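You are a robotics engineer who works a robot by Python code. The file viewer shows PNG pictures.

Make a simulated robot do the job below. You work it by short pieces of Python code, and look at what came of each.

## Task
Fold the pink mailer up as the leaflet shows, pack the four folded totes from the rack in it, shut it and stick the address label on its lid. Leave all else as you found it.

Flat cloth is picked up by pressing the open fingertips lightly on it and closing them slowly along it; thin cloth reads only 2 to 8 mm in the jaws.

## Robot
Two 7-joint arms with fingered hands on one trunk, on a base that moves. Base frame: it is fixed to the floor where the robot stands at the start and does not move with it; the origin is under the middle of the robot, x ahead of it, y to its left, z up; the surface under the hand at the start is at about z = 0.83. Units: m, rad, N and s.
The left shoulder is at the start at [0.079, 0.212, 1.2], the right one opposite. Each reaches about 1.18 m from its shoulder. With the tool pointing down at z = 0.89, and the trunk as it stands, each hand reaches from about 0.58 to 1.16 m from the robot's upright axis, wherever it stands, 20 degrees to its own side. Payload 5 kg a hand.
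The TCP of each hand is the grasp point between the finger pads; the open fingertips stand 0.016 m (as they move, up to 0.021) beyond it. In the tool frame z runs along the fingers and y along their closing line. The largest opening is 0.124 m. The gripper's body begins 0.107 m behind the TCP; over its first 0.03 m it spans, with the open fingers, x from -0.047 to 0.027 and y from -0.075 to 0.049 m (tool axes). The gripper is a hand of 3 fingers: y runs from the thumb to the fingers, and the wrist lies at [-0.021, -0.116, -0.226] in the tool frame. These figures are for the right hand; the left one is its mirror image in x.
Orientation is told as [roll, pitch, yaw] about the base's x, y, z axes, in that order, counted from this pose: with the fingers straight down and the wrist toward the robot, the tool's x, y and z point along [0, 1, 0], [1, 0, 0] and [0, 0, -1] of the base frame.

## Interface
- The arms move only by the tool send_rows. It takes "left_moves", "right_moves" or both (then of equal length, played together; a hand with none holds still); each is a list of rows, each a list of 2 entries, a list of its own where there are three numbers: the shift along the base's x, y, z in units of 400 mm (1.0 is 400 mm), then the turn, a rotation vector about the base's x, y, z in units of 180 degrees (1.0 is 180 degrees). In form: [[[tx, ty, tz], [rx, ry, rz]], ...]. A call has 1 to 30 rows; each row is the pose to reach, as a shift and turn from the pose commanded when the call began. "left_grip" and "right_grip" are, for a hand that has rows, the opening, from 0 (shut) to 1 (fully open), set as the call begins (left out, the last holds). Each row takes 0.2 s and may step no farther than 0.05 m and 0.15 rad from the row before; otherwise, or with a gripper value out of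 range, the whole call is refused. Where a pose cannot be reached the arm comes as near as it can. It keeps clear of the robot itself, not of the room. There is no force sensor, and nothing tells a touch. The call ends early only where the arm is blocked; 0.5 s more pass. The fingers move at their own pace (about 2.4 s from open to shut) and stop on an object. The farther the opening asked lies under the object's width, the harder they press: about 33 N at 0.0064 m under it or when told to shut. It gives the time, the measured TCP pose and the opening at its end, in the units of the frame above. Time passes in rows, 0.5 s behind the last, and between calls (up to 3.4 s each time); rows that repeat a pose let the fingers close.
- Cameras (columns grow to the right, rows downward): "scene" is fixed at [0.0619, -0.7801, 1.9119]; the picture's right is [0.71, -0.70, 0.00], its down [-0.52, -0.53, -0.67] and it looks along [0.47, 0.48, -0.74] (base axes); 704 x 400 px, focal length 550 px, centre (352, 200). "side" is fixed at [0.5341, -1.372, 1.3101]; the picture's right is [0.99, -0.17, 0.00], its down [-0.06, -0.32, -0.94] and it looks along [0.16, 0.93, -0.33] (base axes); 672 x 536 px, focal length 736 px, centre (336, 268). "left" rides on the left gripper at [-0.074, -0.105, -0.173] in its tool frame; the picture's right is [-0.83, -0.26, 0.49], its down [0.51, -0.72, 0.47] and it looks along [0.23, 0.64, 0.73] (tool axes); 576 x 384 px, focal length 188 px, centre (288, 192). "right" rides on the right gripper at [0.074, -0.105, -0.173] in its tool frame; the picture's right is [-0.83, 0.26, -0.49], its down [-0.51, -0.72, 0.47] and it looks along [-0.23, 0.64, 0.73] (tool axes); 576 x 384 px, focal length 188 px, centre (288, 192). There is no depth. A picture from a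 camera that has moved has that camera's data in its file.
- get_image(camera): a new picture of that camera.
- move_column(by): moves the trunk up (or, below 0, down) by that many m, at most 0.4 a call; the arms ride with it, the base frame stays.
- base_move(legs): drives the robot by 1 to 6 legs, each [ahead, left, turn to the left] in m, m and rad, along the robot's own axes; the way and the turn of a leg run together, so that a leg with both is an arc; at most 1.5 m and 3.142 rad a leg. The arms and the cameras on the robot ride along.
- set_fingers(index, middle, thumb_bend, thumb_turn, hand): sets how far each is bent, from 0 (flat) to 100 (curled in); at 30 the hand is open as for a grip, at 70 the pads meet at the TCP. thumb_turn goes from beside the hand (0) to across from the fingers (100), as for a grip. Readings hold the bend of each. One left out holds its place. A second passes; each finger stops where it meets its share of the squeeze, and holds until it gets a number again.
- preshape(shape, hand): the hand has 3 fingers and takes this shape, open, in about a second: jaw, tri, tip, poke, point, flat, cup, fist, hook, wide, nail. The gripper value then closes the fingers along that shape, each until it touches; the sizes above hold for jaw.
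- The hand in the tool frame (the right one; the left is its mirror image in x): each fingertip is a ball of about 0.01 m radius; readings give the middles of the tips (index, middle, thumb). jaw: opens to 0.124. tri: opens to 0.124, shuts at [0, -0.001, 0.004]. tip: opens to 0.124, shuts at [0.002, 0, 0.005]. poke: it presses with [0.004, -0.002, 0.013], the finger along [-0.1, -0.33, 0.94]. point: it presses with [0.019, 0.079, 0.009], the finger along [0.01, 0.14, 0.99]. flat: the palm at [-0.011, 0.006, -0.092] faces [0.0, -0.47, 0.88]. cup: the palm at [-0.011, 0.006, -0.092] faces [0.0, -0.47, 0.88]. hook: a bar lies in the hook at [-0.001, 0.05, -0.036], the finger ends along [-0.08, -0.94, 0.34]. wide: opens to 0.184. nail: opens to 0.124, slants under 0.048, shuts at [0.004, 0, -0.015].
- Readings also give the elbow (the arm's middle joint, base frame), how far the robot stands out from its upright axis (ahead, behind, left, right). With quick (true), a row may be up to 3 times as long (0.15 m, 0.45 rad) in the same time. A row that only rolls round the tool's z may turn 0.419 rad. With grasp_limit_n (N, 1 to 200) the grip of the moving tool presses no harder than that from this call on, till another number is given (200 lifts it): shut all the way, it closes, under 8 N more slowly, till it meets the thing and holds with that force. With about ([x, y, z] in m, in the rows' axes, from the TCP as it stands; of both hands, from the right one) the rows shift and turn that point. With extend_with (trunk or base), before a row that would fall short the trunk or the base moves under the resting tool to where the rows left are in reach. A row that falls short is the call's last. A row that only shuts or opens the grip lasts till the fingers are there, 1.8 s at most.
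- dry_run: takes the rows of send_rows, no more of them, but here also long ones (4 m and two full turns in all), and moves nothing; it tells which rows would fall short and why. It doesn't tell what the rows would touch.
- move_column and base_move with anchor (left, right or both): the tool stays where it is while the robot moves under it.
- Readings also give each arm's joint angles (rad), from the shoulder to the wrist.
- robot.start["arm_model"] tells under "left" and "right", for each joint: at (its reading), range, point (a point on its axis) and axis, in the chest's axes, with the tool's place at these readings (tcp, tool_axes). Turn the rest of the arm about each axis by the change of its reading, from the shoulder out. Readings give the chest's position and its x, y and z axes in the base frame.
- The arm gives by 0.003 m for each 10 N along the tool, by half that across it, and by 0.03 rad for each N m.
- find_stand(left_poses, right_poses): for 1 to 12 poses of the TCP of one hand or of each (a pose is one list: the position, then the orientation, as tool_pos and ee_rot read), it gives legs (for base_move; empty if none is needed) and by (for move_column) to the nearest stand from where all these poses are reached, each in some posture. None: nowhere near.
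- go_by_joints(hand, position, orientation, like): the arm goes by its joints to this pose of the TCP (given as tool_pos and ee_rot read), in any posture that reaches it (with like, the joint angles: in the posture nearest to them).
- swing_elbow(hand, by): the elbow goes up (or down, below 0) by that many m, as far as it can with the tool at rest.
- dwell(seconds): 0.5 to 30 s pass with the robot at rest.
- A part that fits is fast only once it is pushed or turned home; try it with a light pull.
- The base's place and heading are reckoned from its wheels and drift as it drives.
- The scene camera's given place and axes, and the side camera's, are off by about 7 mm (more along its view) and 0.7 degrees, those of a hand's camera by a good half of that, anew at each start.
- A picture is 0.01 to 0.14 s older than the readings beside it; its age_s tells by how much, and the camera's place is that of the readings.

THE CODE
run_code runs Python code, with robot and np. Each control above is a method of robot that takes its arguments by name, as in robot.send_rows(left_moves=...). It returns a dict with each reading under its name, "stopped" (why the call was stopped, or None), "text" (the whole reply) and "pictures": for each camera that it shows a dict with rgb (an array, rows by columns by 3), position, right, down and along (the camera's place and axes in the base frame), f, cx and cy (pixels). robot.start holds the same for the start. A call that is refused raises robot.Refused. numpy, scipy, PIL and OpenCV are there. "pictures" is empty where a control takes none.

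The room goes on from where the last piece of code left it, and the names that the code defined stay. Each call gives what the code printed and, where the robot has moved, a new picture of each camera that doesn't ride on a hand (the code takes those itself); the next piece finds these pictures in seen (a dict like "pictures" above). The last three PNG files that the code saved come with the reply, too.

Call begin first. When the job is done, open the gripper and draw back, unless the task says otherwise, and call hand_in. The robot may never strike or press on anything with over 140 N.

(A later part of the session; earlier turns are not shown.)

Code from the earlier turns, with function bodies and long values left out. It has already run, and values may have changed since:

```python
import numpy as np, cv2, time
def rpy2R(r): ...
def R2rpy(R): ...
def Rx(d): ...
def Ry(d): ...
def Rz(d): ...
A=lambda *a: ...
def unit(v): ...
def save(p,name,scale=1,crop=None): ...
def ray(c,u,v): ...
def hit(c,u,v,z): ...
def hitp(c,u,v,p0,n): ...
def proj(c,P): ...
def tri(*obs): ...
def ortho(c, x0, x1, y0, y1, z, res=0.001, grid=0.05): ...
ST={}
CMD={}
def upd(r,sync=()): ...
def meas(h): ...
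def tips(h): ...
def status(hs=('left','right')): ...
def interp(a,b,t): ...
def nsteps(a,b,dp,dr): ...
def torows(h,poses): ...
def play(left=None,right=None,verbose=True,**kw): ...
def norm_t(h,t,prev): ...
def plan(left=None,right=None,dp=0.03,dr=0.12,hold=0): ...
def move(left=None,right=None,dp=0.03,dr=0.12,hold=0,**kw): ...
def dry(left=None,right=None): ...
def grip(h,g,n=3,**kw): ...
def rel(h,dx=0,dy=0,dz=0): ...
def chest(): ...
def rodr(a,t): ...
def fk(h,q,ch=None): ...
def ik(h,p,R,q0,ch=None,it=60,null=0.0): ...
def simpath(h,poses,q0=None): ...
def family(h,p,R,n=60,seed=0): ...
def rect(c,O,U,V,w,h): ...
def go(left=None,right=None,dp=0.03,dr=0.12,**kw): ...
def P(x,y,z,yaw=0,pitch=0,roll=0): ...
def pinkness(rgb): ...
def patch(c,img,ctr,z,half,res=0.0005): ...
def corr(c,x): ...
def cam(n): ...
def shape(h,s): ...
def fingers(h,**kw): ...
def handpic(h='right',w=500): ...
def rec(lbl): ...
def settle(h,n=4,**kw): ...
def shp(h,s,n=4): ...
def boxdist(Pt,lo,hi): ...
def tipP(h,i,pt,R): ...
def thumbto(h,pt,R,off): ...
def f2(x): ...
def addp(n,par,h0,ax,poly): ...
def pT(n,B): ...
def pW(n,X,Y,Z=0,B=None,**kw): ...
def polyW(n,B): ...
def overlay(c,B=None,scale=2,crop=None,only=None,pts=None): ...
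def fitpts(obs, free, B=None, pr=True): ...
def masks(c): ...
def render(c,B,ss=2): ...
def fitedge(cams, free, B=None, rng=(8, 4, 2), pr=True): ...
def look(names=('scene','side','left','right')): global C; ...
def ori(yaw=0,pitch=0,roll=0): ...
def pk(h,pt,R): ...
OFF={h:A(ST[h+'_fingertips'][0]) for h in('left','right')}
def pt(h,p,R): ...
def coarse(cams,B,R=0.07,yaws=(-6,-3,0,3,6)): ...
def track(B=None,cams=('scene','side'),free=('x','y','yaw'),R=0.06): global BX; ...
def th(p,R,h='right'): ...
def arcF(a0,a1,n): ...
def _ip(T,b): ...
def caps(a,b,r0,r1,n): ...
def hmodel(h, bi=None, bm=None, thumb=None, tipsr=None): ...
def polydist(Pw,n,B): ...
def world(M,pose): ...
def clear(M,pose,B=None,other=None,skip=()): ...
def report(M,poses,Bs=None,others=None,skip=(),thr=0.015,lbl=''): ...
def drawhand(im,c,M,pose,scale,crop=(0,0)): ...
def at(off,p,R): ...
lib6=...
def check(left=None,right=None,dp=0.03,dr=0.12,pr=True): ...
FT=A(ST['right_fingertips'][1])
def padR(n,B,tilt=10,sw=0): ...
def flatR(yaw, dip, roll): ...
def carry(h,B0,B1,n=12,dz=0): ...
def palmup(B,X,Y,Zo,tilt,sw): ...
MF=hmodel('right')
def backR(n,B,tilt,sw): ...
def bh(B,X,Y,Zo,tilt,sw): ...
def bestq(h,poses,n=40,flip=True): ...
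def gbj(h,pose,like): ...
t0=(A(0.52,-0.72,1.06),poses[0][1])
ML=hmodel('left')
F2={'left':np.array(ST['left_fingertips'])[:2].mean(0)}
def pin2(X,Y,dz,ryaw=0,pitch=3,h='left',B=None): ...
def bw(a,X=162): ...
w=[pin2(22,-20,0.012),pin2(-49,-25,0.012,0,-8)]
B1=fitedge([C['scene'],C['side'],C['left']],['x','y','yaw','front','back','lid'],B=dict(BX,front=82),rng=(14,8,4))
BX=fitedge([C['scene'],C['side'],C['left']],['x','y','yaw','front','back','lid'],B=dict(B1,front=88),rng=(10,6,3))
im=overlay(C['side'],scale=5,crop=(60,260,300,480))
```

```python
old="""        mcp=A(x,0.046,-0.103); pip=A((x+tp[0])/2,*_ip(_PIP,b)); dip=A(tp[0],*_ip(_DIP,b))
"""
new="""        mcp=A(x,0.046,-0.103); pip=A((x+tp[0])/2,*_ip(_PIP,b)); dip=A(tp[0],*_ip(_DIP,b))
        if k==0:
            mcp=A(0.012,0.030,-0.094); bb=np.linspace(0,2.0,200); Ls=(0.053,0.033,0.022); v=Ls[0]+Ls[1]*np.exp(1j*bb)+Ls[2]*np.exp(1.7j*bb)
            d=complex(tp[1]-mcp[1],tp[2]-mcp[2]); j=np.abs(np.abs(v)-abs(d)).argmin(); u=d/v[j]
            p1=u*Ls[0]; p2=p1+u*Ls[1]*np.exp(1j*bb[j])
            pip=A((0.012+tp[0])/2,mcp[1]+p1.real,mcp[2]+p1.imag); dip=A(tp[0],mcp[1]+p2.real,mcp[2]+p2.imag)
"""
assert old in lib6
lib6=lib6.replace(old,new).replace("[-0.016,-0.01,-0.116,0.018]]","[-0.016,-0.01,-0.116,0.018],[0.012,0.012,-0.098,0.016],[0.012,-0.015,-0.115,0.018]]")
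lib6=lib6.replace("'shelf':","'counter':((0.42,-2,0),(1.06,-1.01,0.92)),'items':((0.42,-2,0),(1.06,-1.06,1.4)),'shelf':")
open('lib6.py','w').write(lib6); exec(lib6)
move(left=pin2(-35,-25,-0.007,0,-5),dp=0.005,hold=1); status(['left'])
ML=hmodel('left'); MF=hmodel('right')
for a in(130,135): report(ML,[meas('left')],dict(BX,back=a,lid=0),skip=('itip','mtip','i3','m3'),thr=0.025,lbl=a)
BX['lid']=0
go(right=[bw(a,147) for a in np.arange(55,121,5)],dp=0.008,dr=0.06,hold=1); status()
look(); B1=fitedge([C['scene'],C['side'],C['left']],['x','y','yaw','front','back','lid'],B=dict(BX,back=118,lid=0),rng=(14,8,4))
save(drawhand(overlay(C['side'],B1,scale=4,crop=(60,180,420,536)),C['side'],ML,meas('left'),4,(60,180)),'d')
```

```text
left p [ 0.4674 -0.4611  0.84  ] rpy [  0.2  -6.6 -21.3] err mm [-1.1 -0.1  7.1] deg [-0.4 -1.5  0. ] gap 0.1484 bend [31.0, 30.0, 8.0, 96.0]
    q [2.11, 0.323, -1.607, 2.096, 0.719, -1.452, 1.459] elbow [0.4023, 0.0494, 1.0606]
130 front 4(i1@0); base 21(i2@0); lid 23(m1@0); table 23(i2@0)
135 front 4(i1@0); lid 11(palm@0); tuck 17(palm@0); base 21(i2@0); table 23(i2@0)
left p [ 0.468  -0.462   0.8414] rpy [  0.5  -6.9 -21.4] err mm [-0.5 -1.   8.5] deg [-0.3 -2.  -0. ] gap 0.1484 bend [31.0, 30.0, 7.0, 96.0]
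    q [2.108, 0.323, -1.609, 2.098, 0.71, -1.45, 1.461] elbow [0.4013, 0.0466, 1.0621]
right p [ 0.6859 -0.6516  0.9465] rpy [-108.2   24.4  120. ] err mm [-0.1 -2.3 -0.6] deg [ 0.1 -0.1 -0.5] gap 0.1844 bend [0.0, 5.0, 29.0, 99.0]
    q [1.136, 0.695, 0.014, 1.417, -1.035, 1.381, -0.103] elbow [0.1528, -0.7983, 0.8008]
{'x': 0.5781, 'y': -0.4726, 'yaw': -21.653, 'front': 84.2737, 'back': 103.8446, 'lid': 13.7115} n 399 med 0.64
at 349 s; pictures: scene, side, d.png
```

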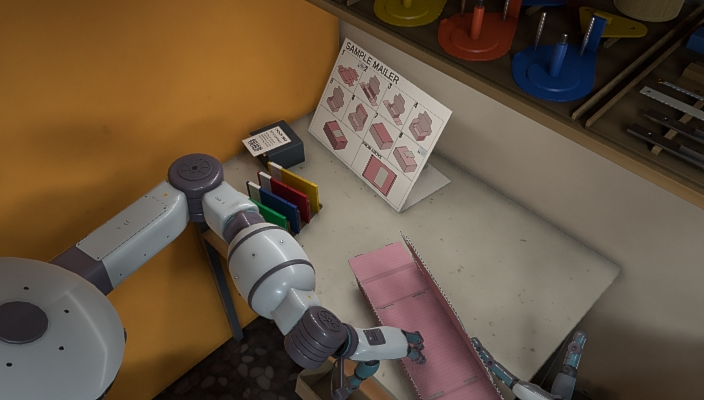

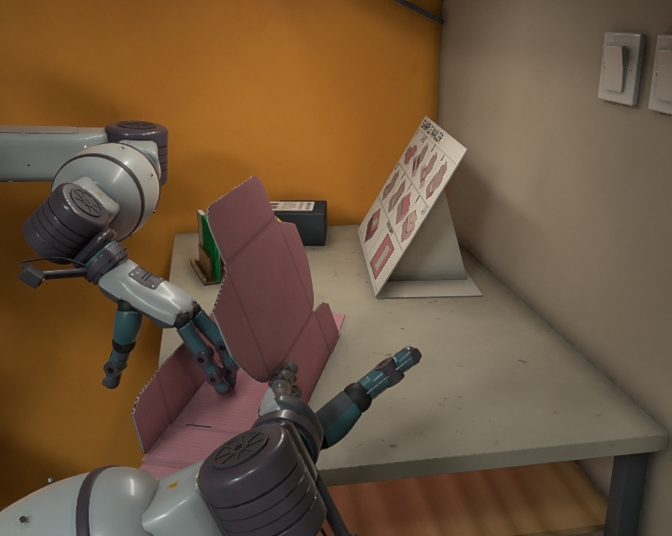

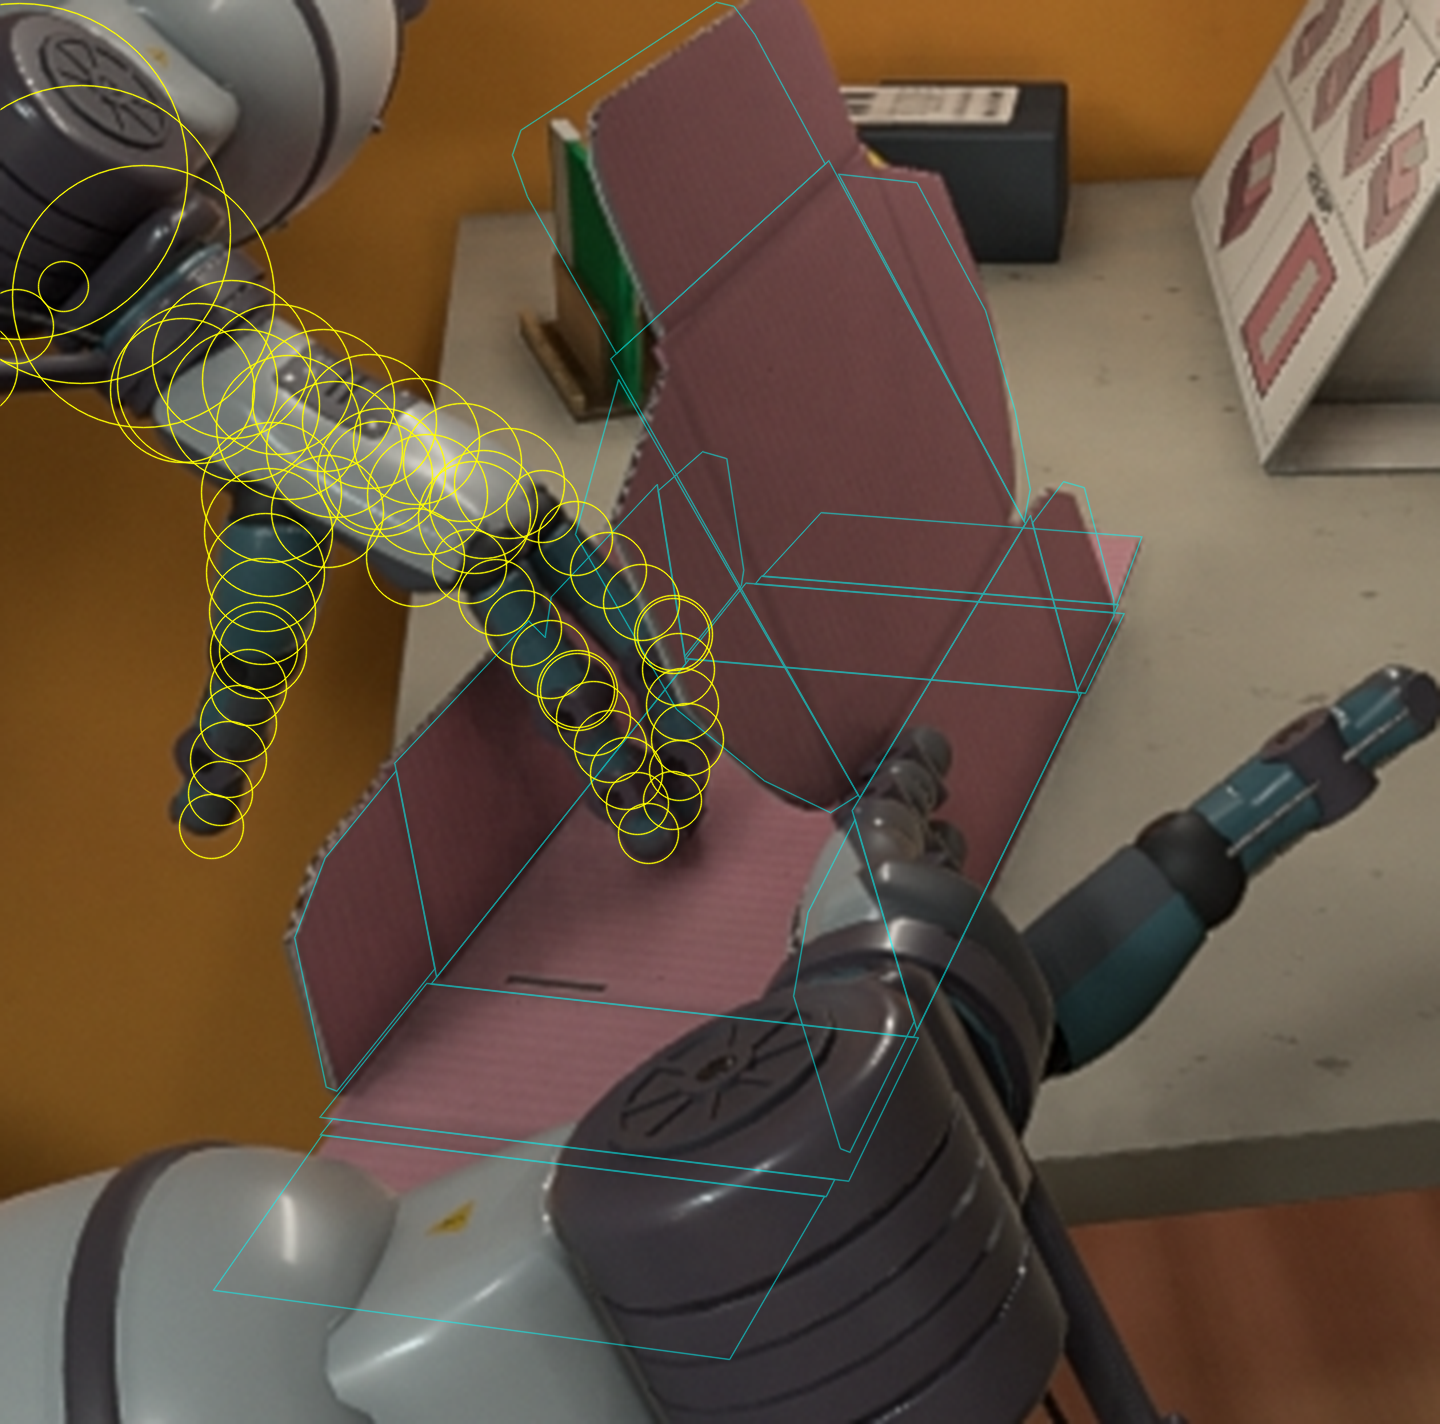

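```python
def pinkness(rgb):
    f=cv2.GaussianBlur(rgb.astype(np.float32),(0,0),0.6); v=(f[...,0]+f[...,2]-2*f[...,1])/(f.sum(-1)+10)
    return np.clip(v+0.03,0,0.2)*0.7
def fit(free,cams=('scene','side','left'),rng=(14,8,4,2),**kw): return fitedge([C[k] for k in cams],list(free),B=dict(BX,**kw),rng=rng)
B1=fit(['x','y','yaw','front','back','lid'],back=110,lid=0)
BX.update({k:B1[k] for k in('x','y','yaw')})
go(right=[bw(a,147) for a in np.arange(124,141,4)],dp=0.005,dr=0.04,hold=2); status()
look(); B1=fit(['x','y','yaw','front','back','lid'],back=130,lid=0)
save(overlay(C['side'],B1,scale=4,crop=(60,180,420,536)),'d'); save(overlay(C['left'],B1),'l')
```

```text
{'x': 0.5784, 'y': -0.4726, 'yaw': -21.4248, 'front': 83.1793, 'back': 108.8308, 'lid': 1.3931} n 441 med 0.56
left p [ 0.4675 -0.4615  0.8386] rpy [  0.5  -6.6 -21.4] err mm [-1.  -0.5  5.7] deg [-0.2 -1.6 -0.1] gap 0.1477 bend [31.0, 30.0, 7.0, 96.0]
    q [2.107, 0.323, -1.611, 2.094, 0.714, -1.449, 1.457] elbow [0.4043, 0.0484, 1.0605]
right p [ 0.6446 -0.6331  0.9704] rpy [-124.3   38.7  111. ] err mm [0.6 0.3 0.2] deg [ 0.7 -0.1 -0.6] gap 0.1843 bend [0.0, 0.0, 29.0, 99.0]
    q [1.031, 0.682, 0.103, 1.578, -1.073, 1.346, -0.367] elbow [0.1157, -0.7972, 0.7782]
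{'x': 0.5787, 'y': -0.4734, 'yaw': -21.329, 'front': 82.4616, 'back': 137.1771, 'lid': -0.2206} n 336 med 0.48
at 353 s; pictures: scene, side, d.png, l.png
```

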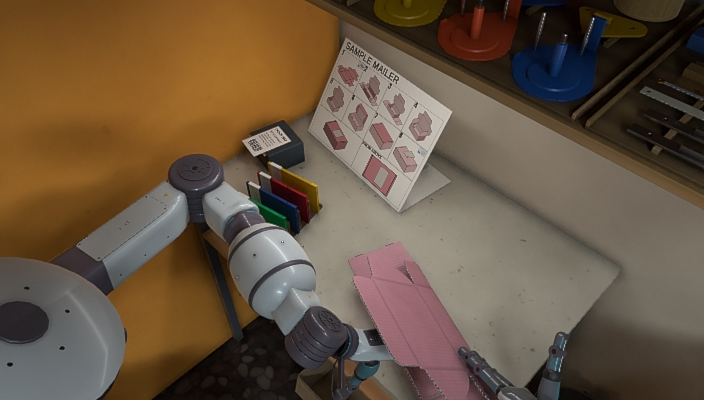

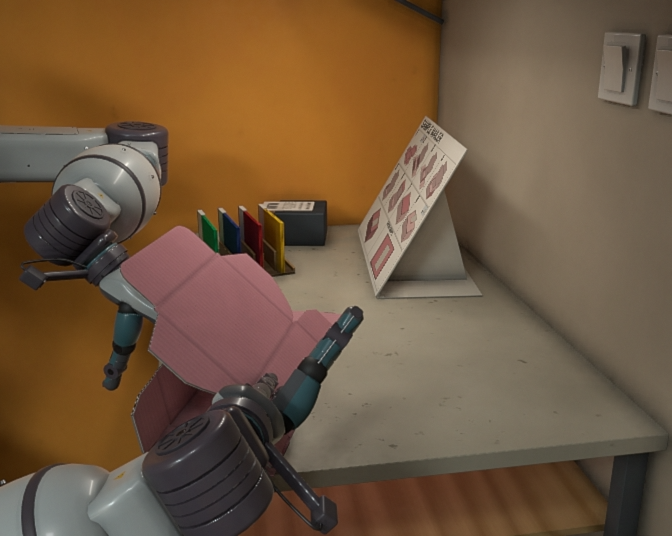

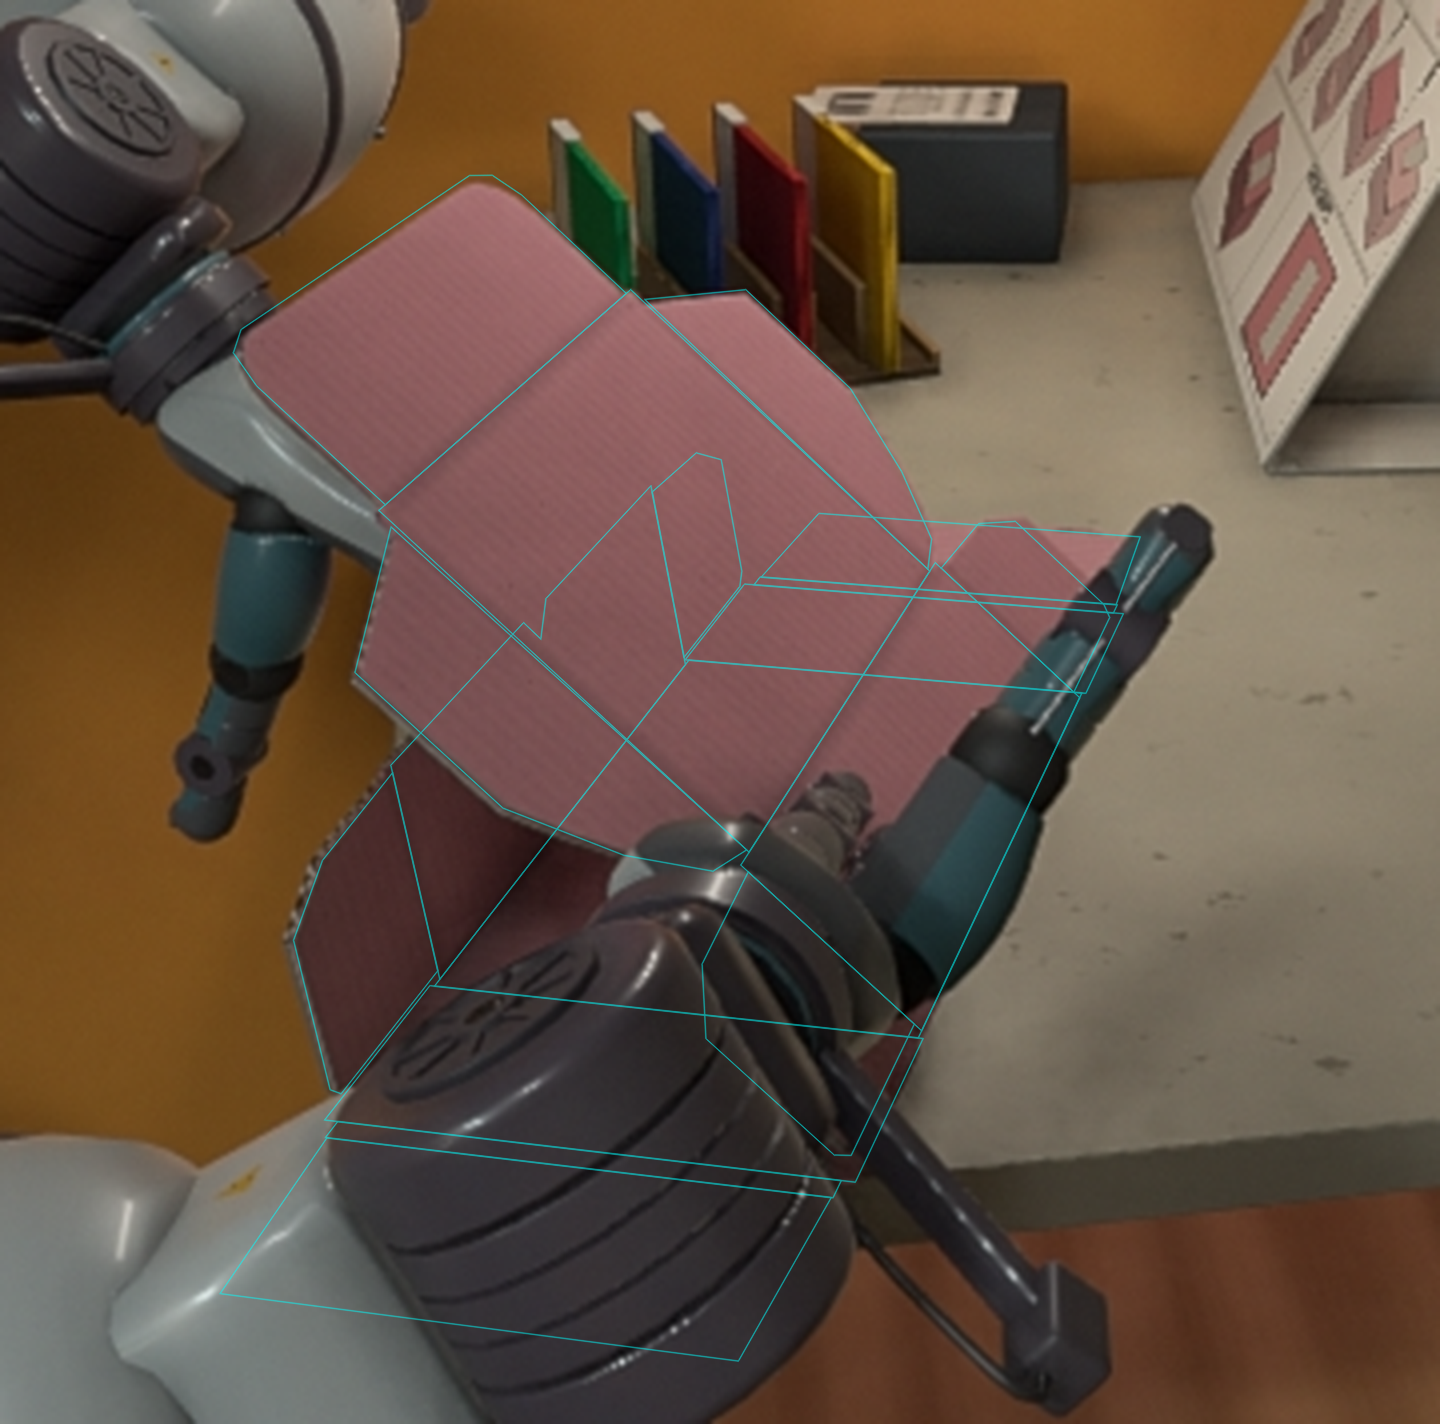

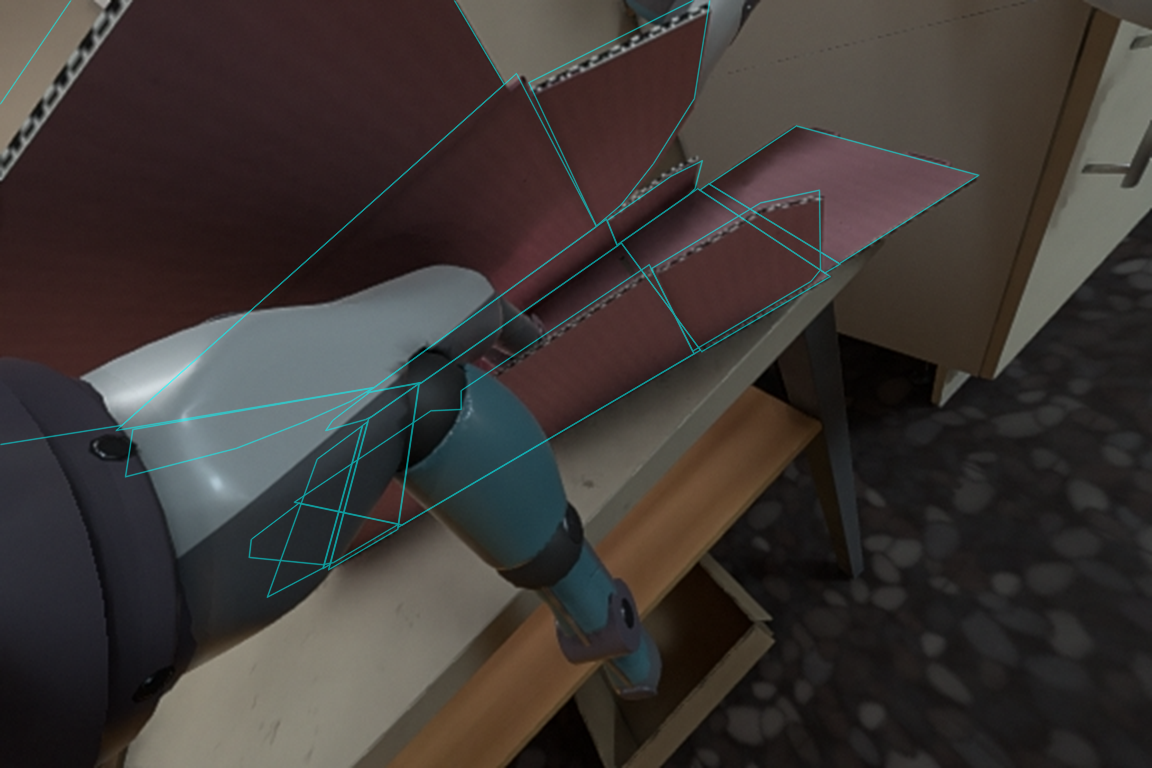

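```python
go(right=[bw(a,147) for a in (130,115,100,85,75)],dp=0.01,dr=0.08,hold=3); status()
look(); BX=fit(['x','y','yaw','front','back','lid'],back=94,lid=0)
save(overlay(C['side'],scale=4,crop=(60,150,420,536)),'d'); save(overlay(C['scene'],scale=4,crop=(300,180,600,400)),'s')
```

```text
left p [ 0.468  -0.4616  0.839 ] rpy [  0.2  -6.8 -21.4] err mm [-0.5 -0.6  6.1] deg [-0.4 -1.7 -0.1] gap 0.1487 bend [30.0, 30.0, 7.0, 96.0]
    q [2.107, 0.325, -1.609, 2.098, 0.712, -1.447, 1.459] elbow [0.3966, 0.0483, 1.0588]
right p [ 0.737  -0.6719  0.8512] rpy [-81.6 -12.1 123.2] err mm [-0.3 -1.9 -0. ] deg [-0.1 -0.3 -0.3] gap 0.1843 bend [0.0, 0.0, 29.0, 99.0]
    q [1.286, 0.688, -0.173, 1.08, -0.934, 1.426, 0.433] elbow [0.1956, -0.796, 0.8286]
{'x': 0.577, 'y': -0.4733, 'yaw': -21.7865, 'front': 83.2598, 'back': 101.03, 'lid': 2.2494} n 437 med 0.58
at 358 s; pictures: scene, side, d.png, s.png
```

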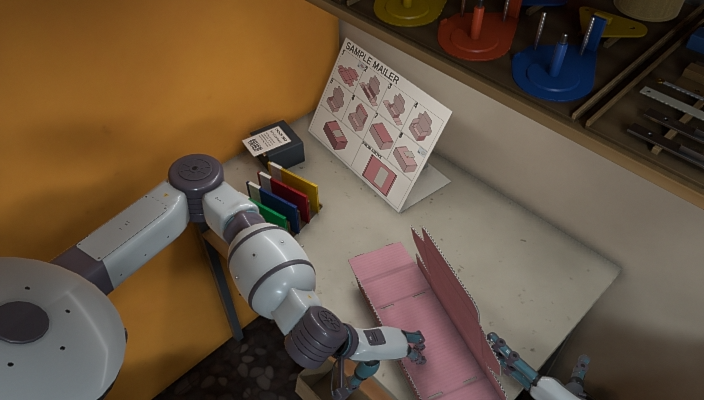

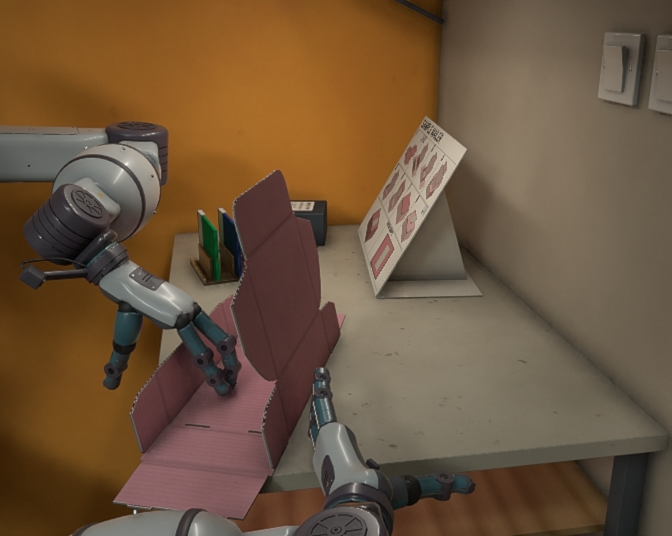

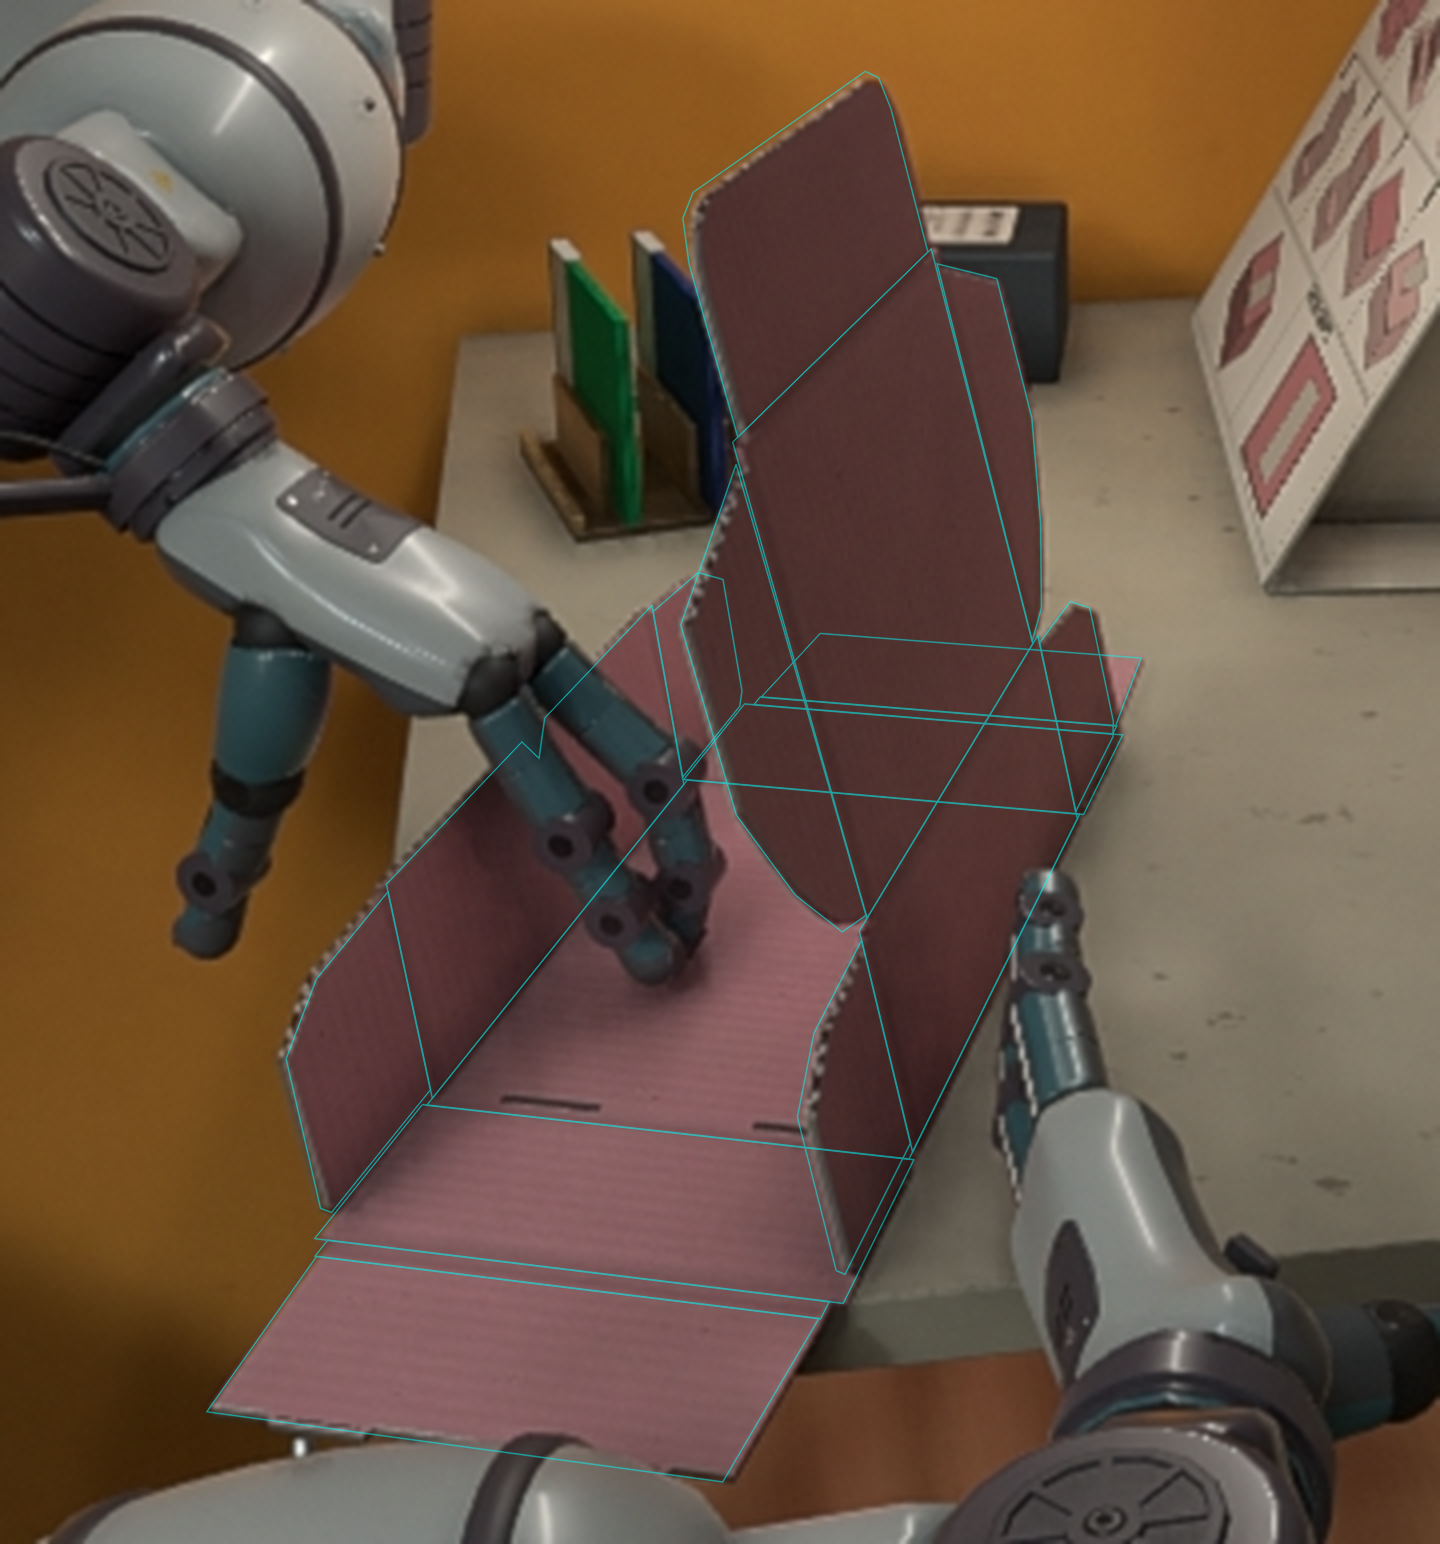

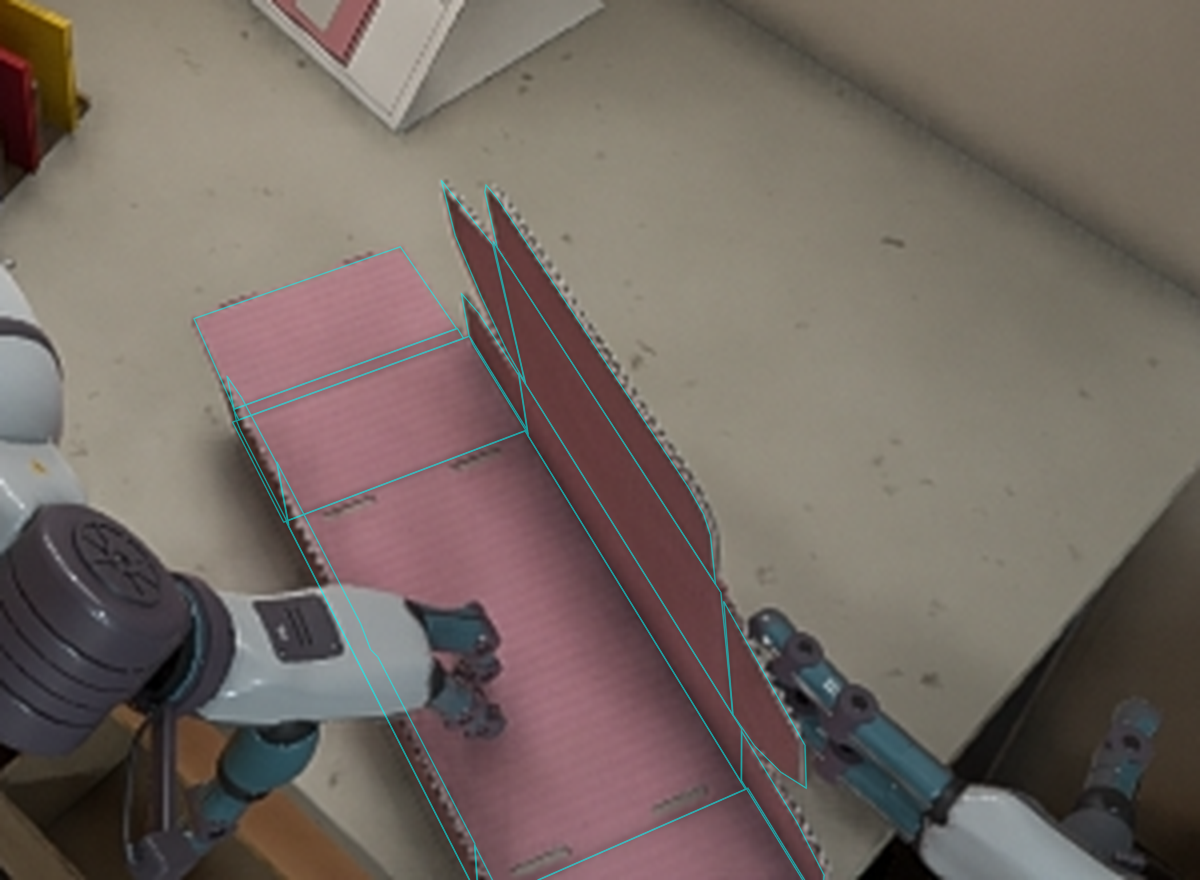

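```python
def W3(X,Y,Z,B=None): return pW('base',X,Y,Z,B)
w=[bw(60,175),at(FT,W3(190,-150,130),flatR(50,10,-20)),at(FT,W3(170,-235,190),flatR(30,22,0))]
MF=hmodel('right'); ML=hmodel('left')
report(MF,plan(right=w)['right'],BX,thr=0.04,others=(ML,meas('left'))); check(right=w)
go(right=w,dp=0.02)
t0=(A(0.50,-0.80,1.05),CMD['right'][1]); report(MF,plan(right=t0)['right'],BX,thr=0.06,others=(ML,meas('left')))
go(right=t0); status()
```

```text
table 22(i1@0); back 31(itip@0); counter 34(wrist@7); earBR 37(i2@0)
right maxerr 0.0001 qend [ 0.87  1.73 -0.35  1.83 -0.87  0.51  2.45] margin [1.62 0.84 2.22 0.68 1.85 0.56 0.55] 
   elbow min [-0.05 -0.97  0.84] max [ 0.21 -0.79  1.17] wrist end [ 0.39 -0.91  1.12] rack 0.683 table 0.080 shelf 0.288
   counter 0.019
right maxerr 0.0001 qend [ 0.87  1.73 -0.35  1.83 -0.87  0.51  2.45] margin [1.62 0.84 2.22 0.68 1.85 0.56 0.55] 
   elbow min [-0.05 -0.97  0.84] max [ 0.21 -0.79  1.17] wrist end [ 0.39 -0.91  1.12] rack 0.683 table 0.080 shelf 0.288
   counter 0.019
Traceback (most recent call last):
  File "code62", line 6, in <module>
    go(right=w,dp=0.02)
    ~~^^^^^^^^^^^^^^^^^
  File "code16", line 4, in go
    check(left,right); raise RuntimeError('check failed')
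                       ^^^^^^^^^^^^^^^^^^^^^^^^^^^^^^^^^^
RuntimeError: check failed
at 358 s; pictures: none, as the robot has not moved
```

```python
w=[bw(60,175),at(FT,W3(200,-120,140),flatR(50,12,-20)),at(FT,W3(200,-190,200),flatR(35,24,0))]
report(MF,plan(right=w)['right'],BX,thr=0.04,others=(ML,meas('left'))); check(right=w)
go(right=w,dp=0.02)
t0=(A(0.52,-0.78,1.03),ori(15,-20)); report(MF,plan(right=t0)['right'],BX,thr=0.06,others=(ML,meas('left'))); check(right=t0); status()
```

```text
table 22(i1@0); back 31(itip@0); earBR 37(i2@0)
right maxerr 0.0000 qend [ 1.3   1.4  -0.48  1.71 -1.25  0.88  2.64] margin [1.62 1.08 2.08 0.8  1.61 0.56 0.36] 
   elbow min [ 0.02 -0.96  0.84] max [ 0.21 -0.79  1.05] wrist end [ 0.45 -0.9   1.14] rack 0.683 table 0.080 shelf 0.236
   counter 0.037
 all clear
right maxerr 0.0002 qend [ 0.78  2.11 -0.35  2.01 -0.97  0.23  2.96] margin [1.72 0.45 2.1  0.5  1.52 1.2  0.04] 
   elbow min [-0.07 -0.97  1.07] max [-0.01 -0.91  1.34] wrist end [ 0.35 -0.85  1.2 ] rack 0.749 table 0.301 shelf 0.238
   counter 0.101
left p [ 0.4676 -0.4622  0.8367] rpy [  0.2  -6.3 -21.5] err mm [-0.9 -1.2  3.8] deg [-0.3 -1.3 -0.2] gap 0.1486 bend [30.0, 30.0, 7.0, 96.0]
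    q [2.103, 0.325, -1.611, 2.094, 0.716, -1.445, 1.457] elbow [0.3989, 0.0483, 1.0588]
right p [ 0.5907 -0.78    0.964 ] rpy [ -0.2 -19.4  34.8] err mm [ 1.2 -2.2 -1.1] deg [-0.4  0.2 -0.3] gap 0.1843 bend [0.0, 0.0, 29.0, 99.0]
    q [1.286, 1.386, -0.461, 1.707, -1.272, 0.899, 2.649] elbow [0.0238, -0.9583, 1.0397]
at 362 s; pictures: scene, side
```

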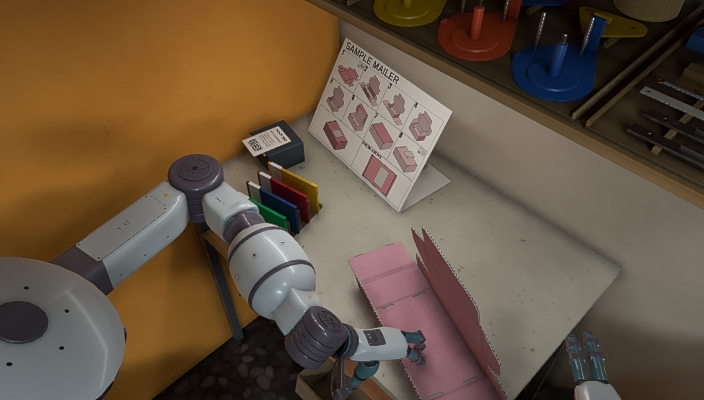

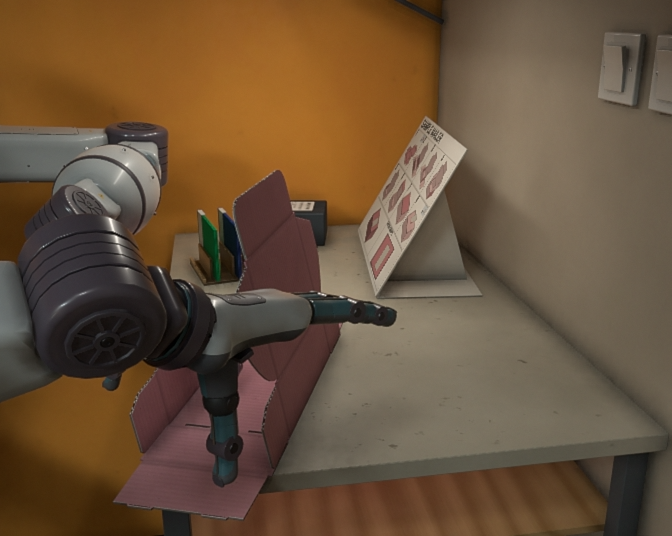

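```python
go(left=pin2(-28,-15,0.012,0,0),dp=0.01)
go(right=P(0.50,-0.83,1.08,25,-25))
r=upd(robot.move_column(by=0.10,anchor='both'),('left','right')); print(r['stopped'],ST['chest position'])
shp('right','point')
gbj('right',P(0.50,-0.83,1.08,25,-15),[1.2,1.7,-0.65,2.1,1.55,-0.6,0.2]); status()
look(); BX=fit(['x','y','yaw','front','back','lid'],rng=(8,4,2))
```

```text
None [-0.0958, -0.2801, 1.2033]
left p [ 0.4775 -0.4533  0.8562] rpy [  0.1   0.1 -22. ] err mm [-0.8  1.5 -0.4] deg [-0.  -0.1 -0. ] gap 0.1467 bend [30.0, 30.0, 7.0, 96.0]
    q [1.976, 0.325, -1.689, 1.965, 0.764, -1.316, 1.393] elbow [0.3799, 0.0469, 1.1366]
right p [ 0.4992 -0.8296  1.08  ] rpy [ -0.2 -15.3  24.9] err mm [0. 0. 0.] deg [0. 0. 0.] gap 0.1188 bend [28.0, 100.0, 99.0, 87.0]
    q [1.236, 1.703, -0.639, 1.845, 1.972, -0.735, -0.368] elbow [-0.0883, -0.9697, 1.2468]
{'x': 0.5776, 'y': -0.4726, 'yaw': -21.7178, 'front': 82.5654, 'back': 101.1105, 'lid': 1.9152} n 457 med 0.62
at 375 s; pictures: scene, side
```

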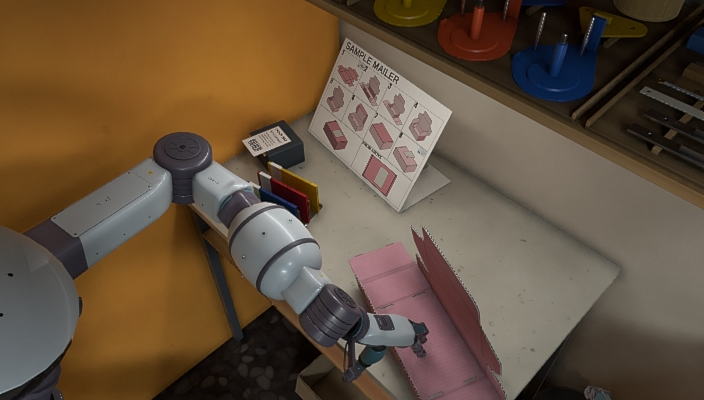

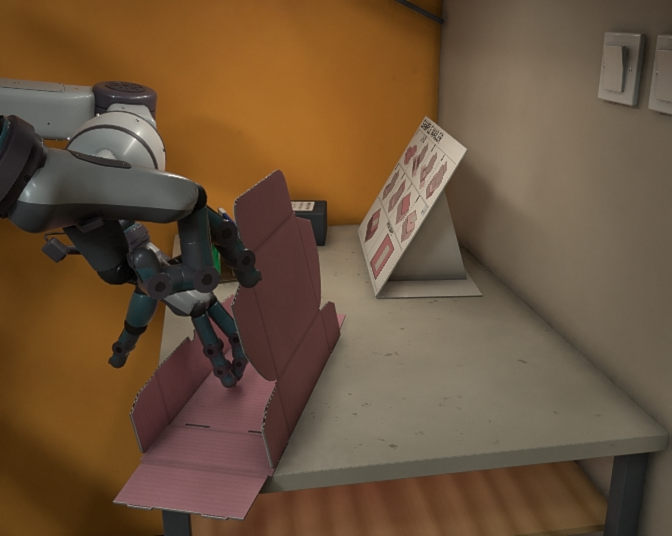

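```python
go(left=pin2(-15,50,0.008,0,2)); move(left=pin2(-15,50,-0.005,0,2),dp=0.005,hold=1)
OFF['right']=A(ST['right_fingertips'][0]); MR=hmodel('right'); ML=hmodel('left')
Rr=ori(BX['yaw']+40,-30)
def lp(a,Zo=10.5): return pt('right',pW('back',230,-88,Zo,back=a),Rr)
w=[lp(101,70),lp(101,25),lp(84)]
report(MR,plan(right=w[:2])['right'],BX,thr=0.03,others=(ML,meas('left'))); report(MR,[w[2]],dict(BX,back=84),thr=0.03)
go(right=w[:2]); go(right=[lp(a) for a in(100,96,92,88,84)],dp=0.008,hold=1)
look(); B1=fit(['x','y','yaw','front','back','lid'],back=86,lid=-2)
go(right=lp(101,30),dp=0.015,hold=3)
look(); BX=fit(['x','y','yaw','front','back','lid'],back=90,lid=0)
save(overlay(C['scene'],scale=4,crop=(300,180,600,400)),'s')
```

```text
dustR -1(itip@5); lid 12(itip@11)
 lid -2(itip@0); dustR 10(i3@0)
{'x': 0.5768, 'y': -0.4723, 'yaw': -21.4216, 'front': 83.7416, 'back': 81.7595, 'lid': 1.0343} n 425 med 0.53
{'x': 0.5792, 'y': -0.4723, 'yaw': -21.458, 'front': 81.7187, 'back': 87.3958, 'lid': -0.6528} n 437 med 0.62
at 387 s; pictures: scene, side, s.png
```

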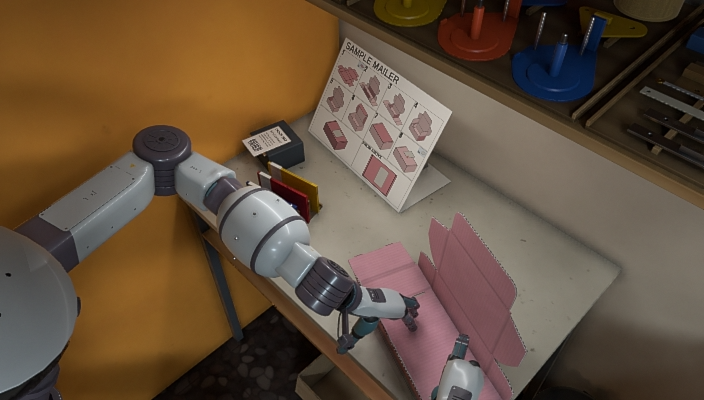

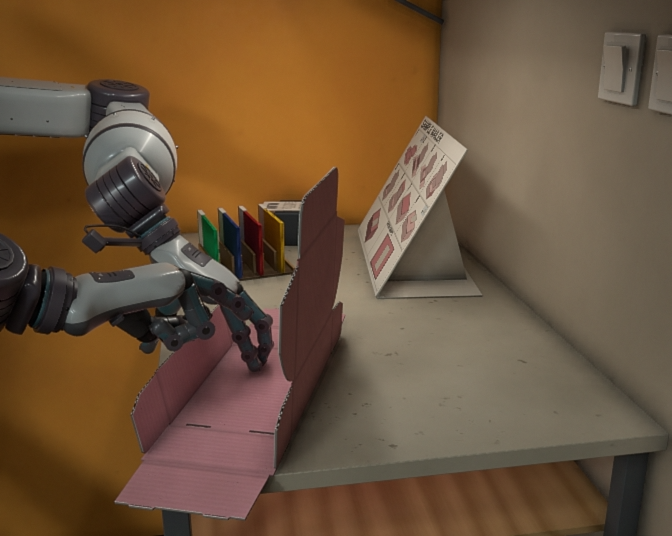

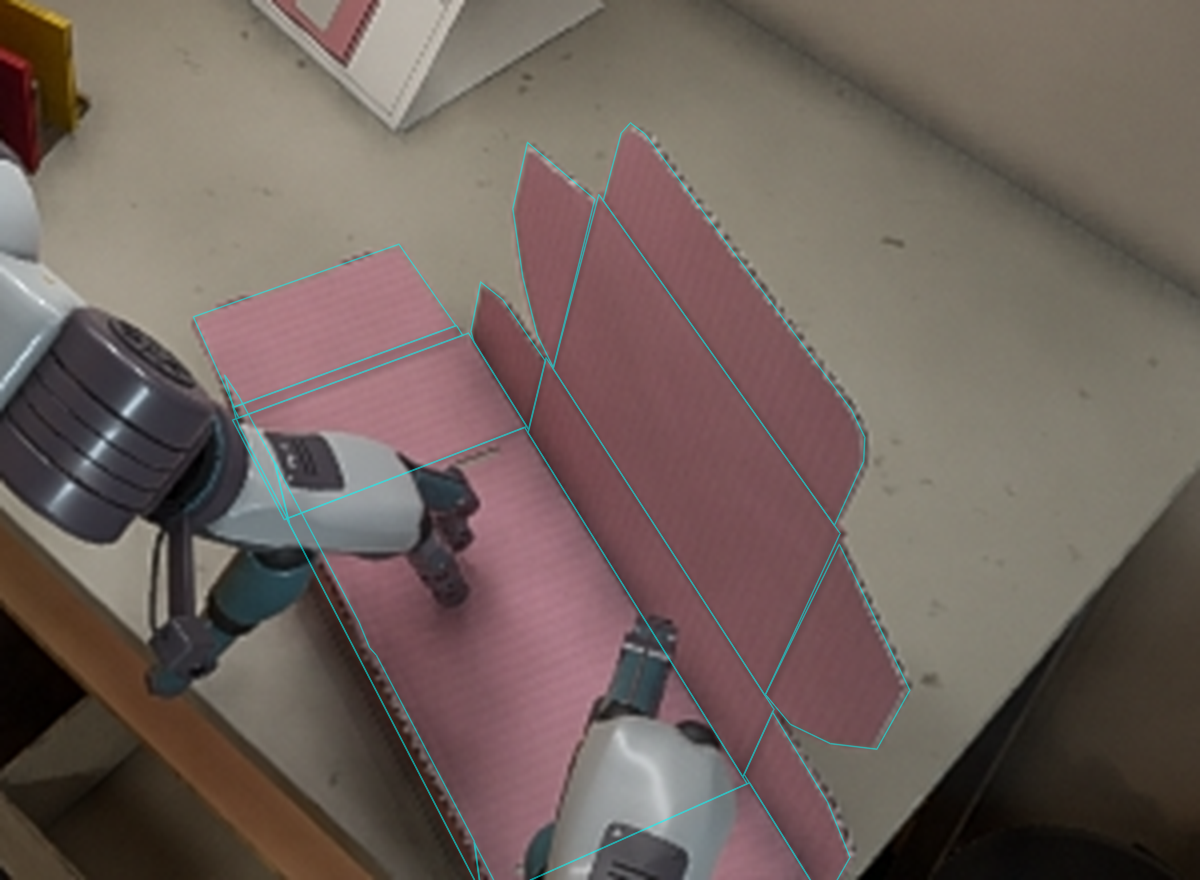

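```python
def safe(left=None,right=None,B=None,thr=0.004,skip=(),ok=(),dp=0.03,dr=0.12,run=True,**kw):
    o=plan(left,right,0.012,0.08); M={h:hmodel(h) for h in('left','right')}; bad=False
    n=len(next(iter(o.values())))
    for h in o:
        g='right' if h=='left' else 'left'
        oth=[(M[g],p) for p in o[g]] if g in o else (M[g],meas(g))
        start=clear(M[h],meas(h),B or BX,(M[g],meas(g)),skip)
        best=report(M[h],o[h],B or BX,others=oth,skip=skip,thr=0.012,lbl=h)
        for k,(d,l,i) in best.items():
            if k not in ok and d<thr and d<start[k][0]-0.001: bad=True; print('  too close:',k)
    if bad: raise RuntimeError('clearance')
    if run: return go(left,right,dp=dp,dr=dr,**kw)
    return check(left,right)
safe(right=pt('right',W3(-10,-170,200),ori(BX['yaw']+70,-10)))
shp('right','jaw'); settle('right',index=30,middle=30,thumb_bend=10,thumb_turn=100)
F2['right']=np.array(ST['right_fingertips'])[:2].mean(0); MR=hmodel('right')
FM=A(ST['left_fingertips'][1])
def fp(a,Zo=-12,Y=55): return at(F2['left'],pW('front',-137,Y,Zo,front=a),ori(BX['yaw']-5,-12))
for X,ry in((20,80),(20,70),(25,75),(15,85)):
    p=pin2(X,-30,0,ry,2,'right'); report(MR,[p],dict(BX,front=134),skip=('itip','mtip','i3','m3'),others=(ML,fp(138)),thr=0.025,lbl=(X,ry))
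for a in(80,110,138): report(ML,[fp(a)],dict(BX,front=a),thr=0.02,lbl=a)
```

```text
right all clear
(20, 80) sideR 6(ttip@0); stripR 6(ttip@0); table 8(ttip@0); innerR 9(ttip@0); earFR 10(t2@0); front 19(i1@0); base 20(m2@0)
(20, 70) earFR -11(t2@0); sideR 6(ttip@0); table 8(ttip@0); stripR 9(ttip@0); innerR 14(ttip@0); front 18(i1@0); base 20(m2@0)
(25, 75) earFR 3(t2@0); sideR 6(ttip@0); stripR 7(ttip@0); table 8(ttip@0); innerR 11(ttip@0); base 20(m2@0); front 23(i1@0)
(15, 85) sideR 6(ttip@0); stripR 6(ttip@0); table 8(ttip@0); innerR 8(ttip@0); front 15(i2@0); earFR 17(t2@0); base 20(m2@0)
80 front -5(m3@0)
110 front -0(mtip@0)
138 front -1(mtip@0)
at 394 s; pictures: scene, side
```

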